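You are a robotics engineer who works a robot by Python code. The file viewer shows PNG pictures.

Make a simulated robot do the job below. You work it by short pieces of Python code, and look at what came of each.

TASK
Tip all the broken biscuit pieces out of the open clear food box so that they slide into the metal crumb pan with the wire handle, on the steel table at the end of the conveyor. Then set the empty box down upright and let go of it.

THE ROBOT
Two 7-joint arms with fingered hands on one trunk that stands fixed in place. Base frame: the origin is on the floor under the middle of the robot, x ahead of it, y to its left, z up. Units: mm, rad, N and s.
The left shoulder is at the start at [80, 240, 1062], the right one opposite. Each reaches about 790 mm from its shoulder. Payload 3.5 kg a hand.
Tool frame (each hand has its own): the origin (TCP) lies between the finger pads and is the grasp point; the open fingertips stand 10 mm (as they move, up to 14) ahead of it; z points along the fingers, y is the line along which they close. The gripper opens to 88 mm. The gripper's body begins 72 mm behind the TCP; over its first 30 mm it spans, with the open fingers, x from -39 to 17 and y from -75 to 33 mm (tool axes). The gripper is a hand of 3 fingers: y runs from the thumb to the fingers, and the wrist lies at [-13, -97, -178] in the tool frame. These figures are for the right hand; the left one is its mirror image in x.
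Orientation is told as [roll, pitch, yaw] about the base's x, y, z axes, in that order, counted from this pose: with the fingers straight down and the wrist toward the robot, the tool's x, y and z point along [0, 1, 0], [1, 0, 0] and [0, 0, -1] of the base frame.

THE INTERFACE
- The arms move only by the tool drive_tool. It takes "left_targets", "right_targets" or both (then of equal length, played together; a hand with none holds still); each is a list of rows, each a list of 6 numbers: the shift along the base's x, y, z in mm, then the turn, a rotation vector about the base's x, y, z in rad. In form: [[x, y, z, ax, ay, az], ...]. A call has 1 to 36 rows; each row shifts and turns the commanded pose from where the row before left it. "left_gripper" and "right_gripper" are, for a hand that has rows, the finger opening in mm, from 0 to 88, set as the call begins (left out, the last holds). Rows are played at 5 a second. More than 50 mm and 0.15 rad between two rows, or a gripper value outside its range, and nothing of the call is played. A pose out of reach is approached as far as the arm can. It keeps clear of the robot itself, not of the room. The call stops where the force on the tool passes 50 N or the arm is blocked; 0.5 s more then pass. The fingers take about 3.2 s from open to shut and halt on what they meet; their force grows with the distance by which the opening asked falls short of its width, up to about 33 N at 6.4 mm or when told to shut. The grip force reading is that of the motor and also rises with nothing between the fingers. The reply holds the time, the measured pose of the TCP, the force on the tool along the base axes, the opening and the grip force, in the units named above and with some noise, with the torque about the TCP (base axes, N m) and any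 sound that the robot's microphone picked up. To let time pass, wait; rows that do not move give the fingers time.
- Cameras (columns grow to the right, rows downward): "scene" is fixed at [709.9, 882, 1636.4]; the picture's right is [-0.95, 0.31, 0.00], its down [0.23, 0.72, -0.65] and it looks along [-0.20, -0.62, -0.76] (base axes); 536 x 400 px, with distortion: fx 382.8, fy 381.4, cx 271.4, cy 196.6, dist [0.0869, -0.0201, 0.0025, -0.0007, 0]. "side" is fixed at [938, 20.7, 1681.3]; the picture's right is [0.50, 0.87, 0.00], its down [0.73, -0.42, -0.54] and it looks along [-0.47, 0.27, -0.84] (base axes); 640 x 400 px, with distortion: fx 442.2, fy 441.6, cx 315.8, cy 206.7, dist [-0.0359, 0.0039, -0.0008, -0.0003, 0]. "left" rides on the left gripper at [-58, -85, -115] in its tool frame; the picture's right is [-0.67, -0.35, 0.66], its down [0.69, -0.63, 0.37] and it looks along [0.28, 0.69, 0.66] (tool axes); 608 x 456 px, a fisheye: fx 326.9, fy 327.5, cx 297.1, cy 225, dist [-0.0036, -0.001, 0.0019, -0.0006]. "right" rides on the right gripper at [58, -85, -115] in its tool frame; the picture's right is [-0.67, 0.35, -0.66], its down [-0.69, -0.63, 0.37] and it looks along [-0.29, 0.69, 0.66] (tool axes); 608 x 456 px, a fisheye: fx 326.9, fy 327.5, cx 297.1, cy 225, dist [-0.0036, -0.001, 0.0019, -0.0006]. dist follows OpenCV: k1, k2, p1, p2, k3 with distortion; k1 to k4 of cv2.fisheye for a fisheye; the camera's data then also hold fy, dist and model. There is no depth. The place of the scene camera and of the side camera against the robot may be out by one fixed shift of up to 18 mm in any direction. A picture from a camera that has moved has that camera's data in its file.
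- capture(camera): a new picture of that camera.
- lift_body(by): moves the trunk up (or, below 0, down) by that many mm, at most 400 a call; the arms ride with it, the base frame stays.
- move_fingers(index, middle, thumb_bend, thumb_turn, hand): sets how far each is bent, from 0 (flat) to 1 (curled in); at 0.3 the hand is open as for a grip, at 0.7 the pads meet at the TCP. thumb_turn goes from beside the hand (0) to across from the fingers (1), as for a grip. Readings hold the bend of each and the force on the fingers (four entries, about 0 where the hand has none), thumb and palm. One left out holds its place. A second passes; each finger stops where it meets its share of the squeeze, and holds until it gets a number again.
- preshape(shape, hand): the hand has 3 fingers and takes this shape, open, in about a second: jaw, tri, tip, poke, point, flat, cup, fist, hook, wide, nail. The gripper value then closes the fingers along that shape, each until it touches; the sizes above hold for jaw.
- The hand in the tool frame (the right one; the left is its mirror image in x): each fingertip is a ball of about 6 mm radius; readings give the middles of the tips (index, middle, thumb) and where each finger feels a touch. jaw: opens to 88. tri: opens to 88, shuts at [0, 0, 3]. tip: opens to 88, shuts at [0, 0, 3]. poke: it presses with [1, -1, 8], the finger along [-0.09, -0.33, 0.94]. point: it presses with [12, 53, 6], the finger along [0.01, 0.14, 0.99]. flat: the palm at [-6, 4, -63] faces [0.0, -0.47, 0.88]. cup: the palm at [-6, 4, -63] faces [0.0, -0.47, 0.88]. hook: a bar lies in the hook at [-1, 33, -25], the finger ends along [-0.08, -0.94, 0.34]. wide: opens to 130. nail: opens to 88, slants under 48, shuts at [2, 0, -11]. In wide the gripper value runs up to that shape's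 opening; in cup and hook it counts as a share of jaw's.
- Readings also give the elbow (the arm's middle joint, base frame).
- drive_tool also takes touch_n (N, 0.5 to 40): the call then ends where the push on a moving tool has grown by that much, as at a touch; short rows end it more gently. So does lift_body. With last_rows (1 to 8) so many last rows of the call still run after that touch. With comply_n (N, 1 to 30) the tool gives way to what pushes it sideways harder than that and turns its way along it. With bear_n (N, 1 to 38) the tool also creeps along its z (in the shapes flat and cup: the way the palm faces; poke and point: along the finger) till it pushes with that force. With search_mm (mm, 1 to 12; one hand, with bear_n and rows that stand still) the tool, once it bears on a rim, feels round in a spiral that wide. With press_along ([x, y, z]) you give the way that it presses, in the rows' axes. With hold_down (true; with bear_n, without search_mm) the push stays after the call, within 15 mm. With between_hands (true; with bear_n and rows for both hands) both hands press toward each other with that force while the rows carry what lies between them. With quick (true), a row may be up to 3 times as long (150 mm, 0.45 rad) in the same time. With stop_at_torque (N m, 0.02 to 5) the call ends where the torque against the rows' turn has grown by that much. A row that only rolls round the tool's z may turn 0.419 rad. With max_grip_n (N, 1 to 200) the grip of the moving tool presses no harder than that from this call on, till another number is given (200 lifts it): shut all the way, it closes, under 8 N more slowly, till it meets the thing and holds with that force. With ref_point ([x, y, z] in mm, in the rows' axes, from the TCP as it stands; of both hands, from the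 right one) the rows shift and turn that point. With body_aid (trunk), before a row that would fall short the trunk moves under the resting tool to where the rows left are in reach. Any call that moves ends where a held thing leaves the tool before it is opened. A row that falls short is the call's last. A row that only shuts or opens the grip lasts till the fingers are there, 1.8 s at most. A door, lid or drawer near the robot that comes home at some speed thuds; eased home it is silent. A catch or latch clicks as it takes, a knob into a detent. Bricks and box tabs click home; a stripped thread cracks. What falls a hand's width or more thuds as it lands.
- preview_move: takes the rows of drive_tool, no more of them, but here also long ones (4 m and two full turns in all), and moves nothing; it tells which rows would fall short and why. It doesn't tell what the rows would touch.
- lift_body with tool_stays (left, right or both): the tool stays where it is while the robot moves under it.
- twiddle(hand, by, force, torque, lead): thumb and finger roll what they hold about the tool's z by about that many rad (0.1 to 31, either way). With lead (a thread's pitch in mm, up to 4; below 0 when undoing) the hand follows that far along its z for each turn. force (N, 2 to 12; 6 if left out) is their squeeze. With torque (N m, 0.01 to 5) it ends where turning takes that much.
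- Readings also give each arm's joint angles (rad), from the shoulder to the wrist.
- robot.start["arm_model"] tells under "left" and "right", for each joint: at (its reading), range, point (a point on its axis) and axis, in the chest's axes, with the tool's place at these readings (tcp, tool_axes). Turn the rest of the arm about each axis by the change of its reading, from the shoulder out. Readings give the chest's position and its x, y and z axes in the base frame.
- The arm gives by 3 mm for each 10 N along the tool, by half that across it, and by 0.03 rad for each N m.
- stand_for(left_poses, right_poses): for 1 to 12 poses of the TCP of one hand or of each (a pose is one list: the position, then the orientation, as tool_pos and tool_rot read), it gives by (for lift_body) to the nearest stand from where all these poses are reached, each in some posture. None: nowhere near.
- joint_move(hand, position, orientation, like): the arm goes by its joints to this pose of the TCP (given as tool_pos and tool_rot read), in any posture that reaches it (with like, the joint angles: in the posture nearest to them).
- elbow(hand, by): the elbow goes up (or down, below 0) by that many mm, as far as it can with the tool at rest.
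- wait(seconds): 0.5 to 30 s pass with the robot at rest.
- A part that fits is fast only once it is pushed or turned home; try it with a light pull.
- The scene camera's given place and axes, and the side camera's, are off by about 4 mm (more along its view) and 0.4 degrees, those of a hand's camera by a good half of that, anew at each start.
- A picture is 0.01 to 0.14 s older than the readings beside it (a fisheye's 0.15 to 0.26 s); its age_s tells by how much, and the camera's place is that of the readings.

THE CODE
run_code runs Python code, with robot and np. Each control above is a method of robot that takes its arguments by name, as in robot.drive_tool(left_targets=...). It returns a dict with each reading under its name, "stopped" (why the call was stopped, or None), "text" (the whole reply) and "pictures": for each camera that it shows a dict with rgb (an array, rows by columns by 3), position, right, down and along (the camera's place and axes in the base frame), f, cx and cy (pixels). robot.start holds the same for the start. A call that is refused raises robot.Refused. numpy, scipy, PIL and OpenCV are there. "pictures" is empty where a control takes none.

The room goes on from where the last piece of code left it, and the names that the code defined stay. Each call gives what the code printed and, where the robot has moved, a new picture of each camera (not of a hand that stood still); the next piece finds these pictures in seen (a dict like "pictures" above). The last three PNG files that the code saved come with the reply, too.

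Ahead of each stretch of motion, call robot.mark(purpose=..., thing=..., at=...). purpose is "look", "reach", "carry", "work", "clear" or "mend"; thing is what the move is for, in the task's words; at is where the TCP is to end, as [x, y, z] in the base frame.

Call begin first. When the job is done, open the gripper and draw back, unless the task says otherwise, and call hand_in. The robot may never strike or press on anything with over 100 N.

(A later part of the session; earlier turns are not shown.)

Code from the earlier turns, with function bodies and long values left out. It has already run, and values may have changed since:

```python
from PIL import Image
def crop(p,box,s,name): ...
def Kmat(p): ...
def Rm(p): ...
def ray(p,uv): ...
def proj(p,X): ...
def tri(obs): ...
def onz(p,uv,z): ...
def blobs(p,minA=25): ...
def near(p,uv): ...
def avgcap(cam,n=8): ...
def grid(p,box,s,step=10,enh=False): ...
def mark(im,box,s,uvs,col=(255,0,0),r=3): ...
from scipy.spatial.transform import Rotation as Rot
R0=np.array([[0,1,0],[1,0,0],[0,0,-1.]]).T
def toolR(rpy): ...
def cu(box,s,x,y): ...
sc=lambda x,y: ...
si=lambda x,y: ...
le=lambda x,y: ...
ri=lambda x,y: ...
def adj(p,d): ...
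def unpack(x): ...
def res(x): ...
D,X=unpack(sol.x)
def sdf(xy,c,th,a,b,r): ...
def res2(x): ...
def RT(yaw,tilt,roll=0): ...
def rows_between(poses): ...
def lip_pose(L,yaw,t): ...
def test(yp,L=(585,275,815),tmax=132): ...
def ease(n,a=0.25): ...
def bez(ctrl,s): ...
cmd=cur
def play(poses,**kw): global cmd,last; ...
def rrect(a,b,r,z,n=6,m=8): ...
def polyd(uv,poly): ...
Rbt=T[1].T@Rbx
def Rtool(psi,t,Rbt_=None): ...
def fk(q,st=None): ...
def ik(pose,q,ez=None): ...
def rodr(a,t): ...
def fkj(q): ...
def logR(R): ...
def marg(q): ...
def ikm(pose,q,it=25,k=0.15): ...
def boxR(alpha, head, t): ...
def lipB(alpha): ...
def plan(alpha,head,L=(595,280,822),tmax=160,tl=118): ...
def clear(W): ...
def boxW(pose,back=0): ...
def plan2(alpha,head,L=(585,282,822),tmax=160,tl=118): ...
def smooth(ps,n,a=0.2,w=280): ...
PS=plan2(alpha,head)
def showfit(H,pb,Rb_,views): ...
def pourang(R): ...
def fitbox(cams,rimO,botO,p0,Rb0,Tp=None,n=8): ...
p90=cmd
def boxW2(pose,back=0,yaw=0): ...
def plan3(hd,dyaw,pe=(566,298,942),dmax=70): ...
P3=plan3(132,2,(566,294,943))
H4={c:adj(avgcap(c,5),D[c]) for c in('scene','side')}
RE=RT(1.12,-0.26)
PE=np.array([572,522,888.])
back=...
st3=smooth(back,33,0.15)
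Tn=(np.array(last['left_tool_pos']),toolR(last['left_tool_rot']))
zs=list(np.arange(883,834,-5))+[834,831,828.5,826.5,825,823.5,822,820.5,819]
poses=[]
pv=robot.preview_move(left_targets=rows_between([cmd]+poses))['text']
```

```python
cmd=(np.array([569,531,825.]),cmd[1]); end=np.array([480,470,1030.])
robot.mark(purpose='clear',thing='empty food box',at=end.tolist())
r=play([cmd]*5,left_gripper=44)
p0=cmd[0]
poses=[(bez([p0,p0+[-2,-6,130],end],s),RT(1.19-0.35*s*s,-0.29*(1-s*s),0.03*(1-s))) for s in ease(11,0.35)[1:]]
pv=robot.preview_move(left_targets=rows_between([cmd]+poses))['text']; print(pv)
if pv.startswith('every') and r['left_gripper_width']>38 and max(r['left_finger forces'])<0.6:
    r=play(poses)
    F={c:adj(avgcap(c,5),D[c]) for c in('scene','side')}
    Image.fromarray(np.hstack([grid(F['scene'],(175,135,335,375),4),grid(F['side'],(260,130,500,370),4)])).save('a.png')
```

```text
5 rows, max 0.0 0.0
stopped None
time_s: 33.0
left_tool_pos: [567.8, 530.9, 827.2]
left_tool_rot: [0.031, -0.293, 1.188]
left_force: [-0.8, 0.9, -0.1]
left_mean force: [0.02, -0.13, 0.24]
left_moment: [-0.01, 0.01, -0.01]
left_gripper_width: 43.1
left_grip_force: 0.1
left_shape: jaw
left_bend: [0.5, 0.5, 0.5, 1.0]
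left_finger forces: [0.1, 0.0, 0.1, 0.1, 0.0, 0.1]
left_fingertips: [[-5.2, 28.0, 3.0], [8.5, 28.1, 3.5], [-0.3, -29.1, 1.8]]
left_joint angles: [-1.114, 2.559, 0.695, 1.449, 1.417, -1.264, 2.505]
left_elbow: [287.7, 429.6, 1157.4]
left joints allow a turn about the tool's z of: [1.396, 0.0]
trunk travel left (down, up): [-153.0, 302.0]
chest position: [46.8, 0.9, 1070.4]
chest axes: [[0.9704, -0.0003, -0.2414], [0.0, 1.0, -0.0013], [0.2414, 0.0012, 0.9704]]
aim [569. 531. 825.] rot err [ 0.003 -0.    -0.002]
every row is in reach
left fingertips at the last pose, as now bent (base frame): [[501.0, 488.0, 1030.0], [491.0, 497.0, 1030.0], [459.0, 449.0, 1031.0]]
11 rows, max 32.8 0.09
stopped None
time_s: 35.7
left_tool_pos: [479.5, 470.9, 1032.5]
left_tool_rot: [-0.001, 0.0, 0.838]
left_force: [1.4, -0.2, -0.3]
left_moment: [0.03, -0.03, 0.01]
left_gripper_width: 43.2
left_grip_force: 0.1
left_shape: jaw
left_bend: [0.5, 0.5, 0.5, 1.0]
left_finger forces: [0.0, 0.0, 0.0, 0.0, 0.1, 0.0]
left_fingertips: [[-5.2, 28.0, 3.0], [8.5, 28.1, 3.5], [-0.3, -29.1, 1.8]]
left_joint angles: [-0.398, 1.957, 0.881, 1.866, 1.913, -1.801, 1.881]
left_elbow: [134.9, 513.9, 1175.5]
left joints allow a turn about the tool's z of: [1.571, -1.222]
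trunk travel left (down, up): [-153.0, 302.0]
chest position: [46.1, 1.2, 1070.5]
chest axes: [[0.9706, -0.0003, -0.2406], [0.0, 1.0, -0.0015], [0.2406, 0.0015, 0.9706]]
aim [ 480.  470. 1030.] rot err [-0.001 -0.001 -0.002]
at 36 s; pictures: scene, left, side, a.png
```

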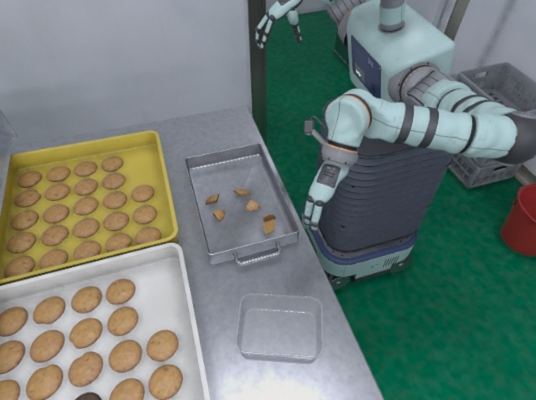

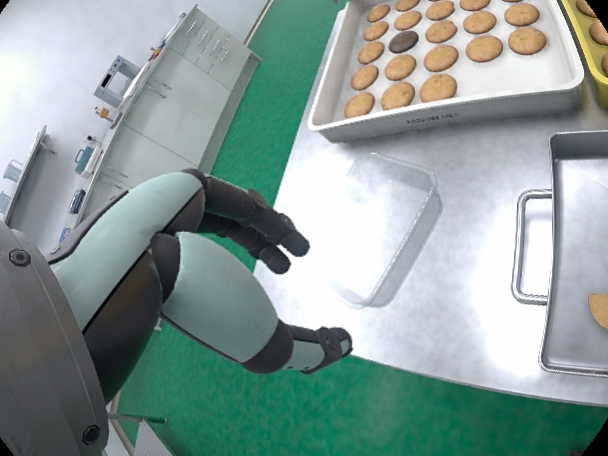

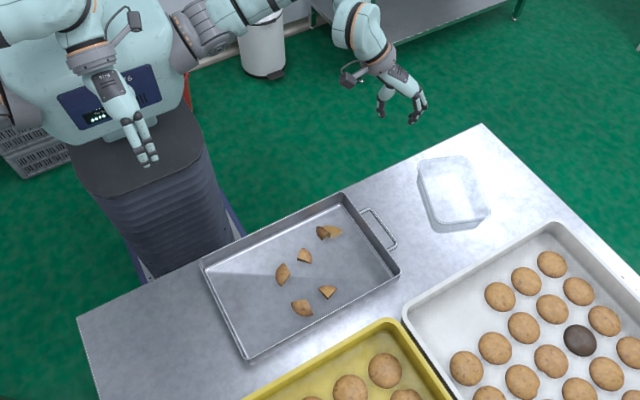

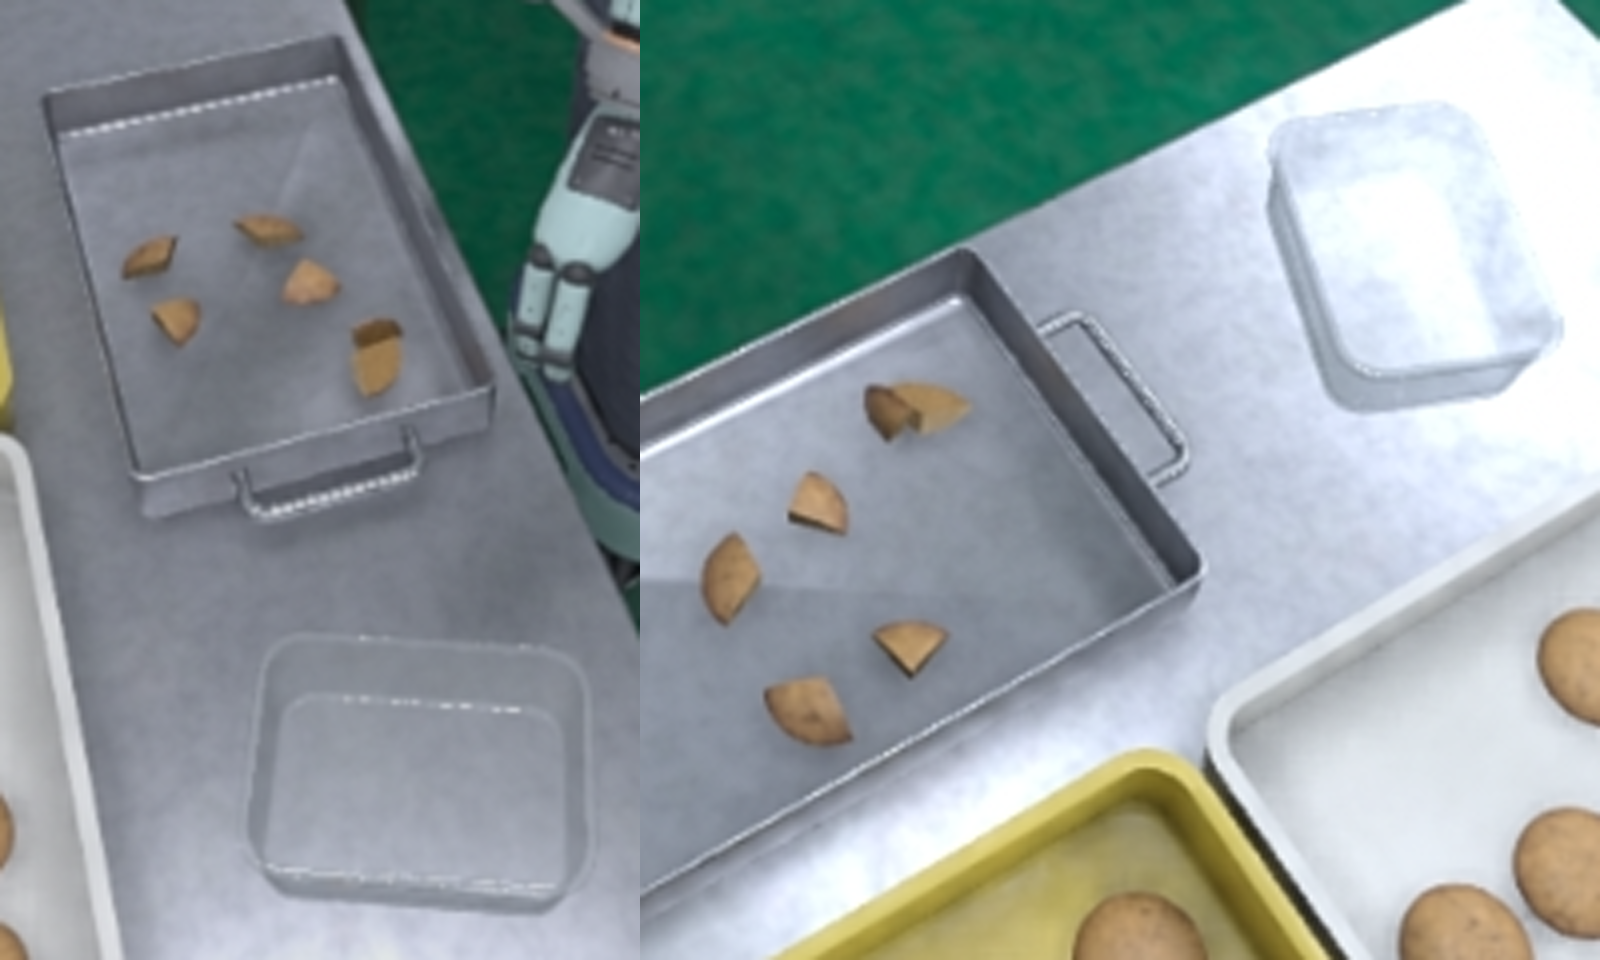

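Request:
hand_in()

```text
Handed in.
```

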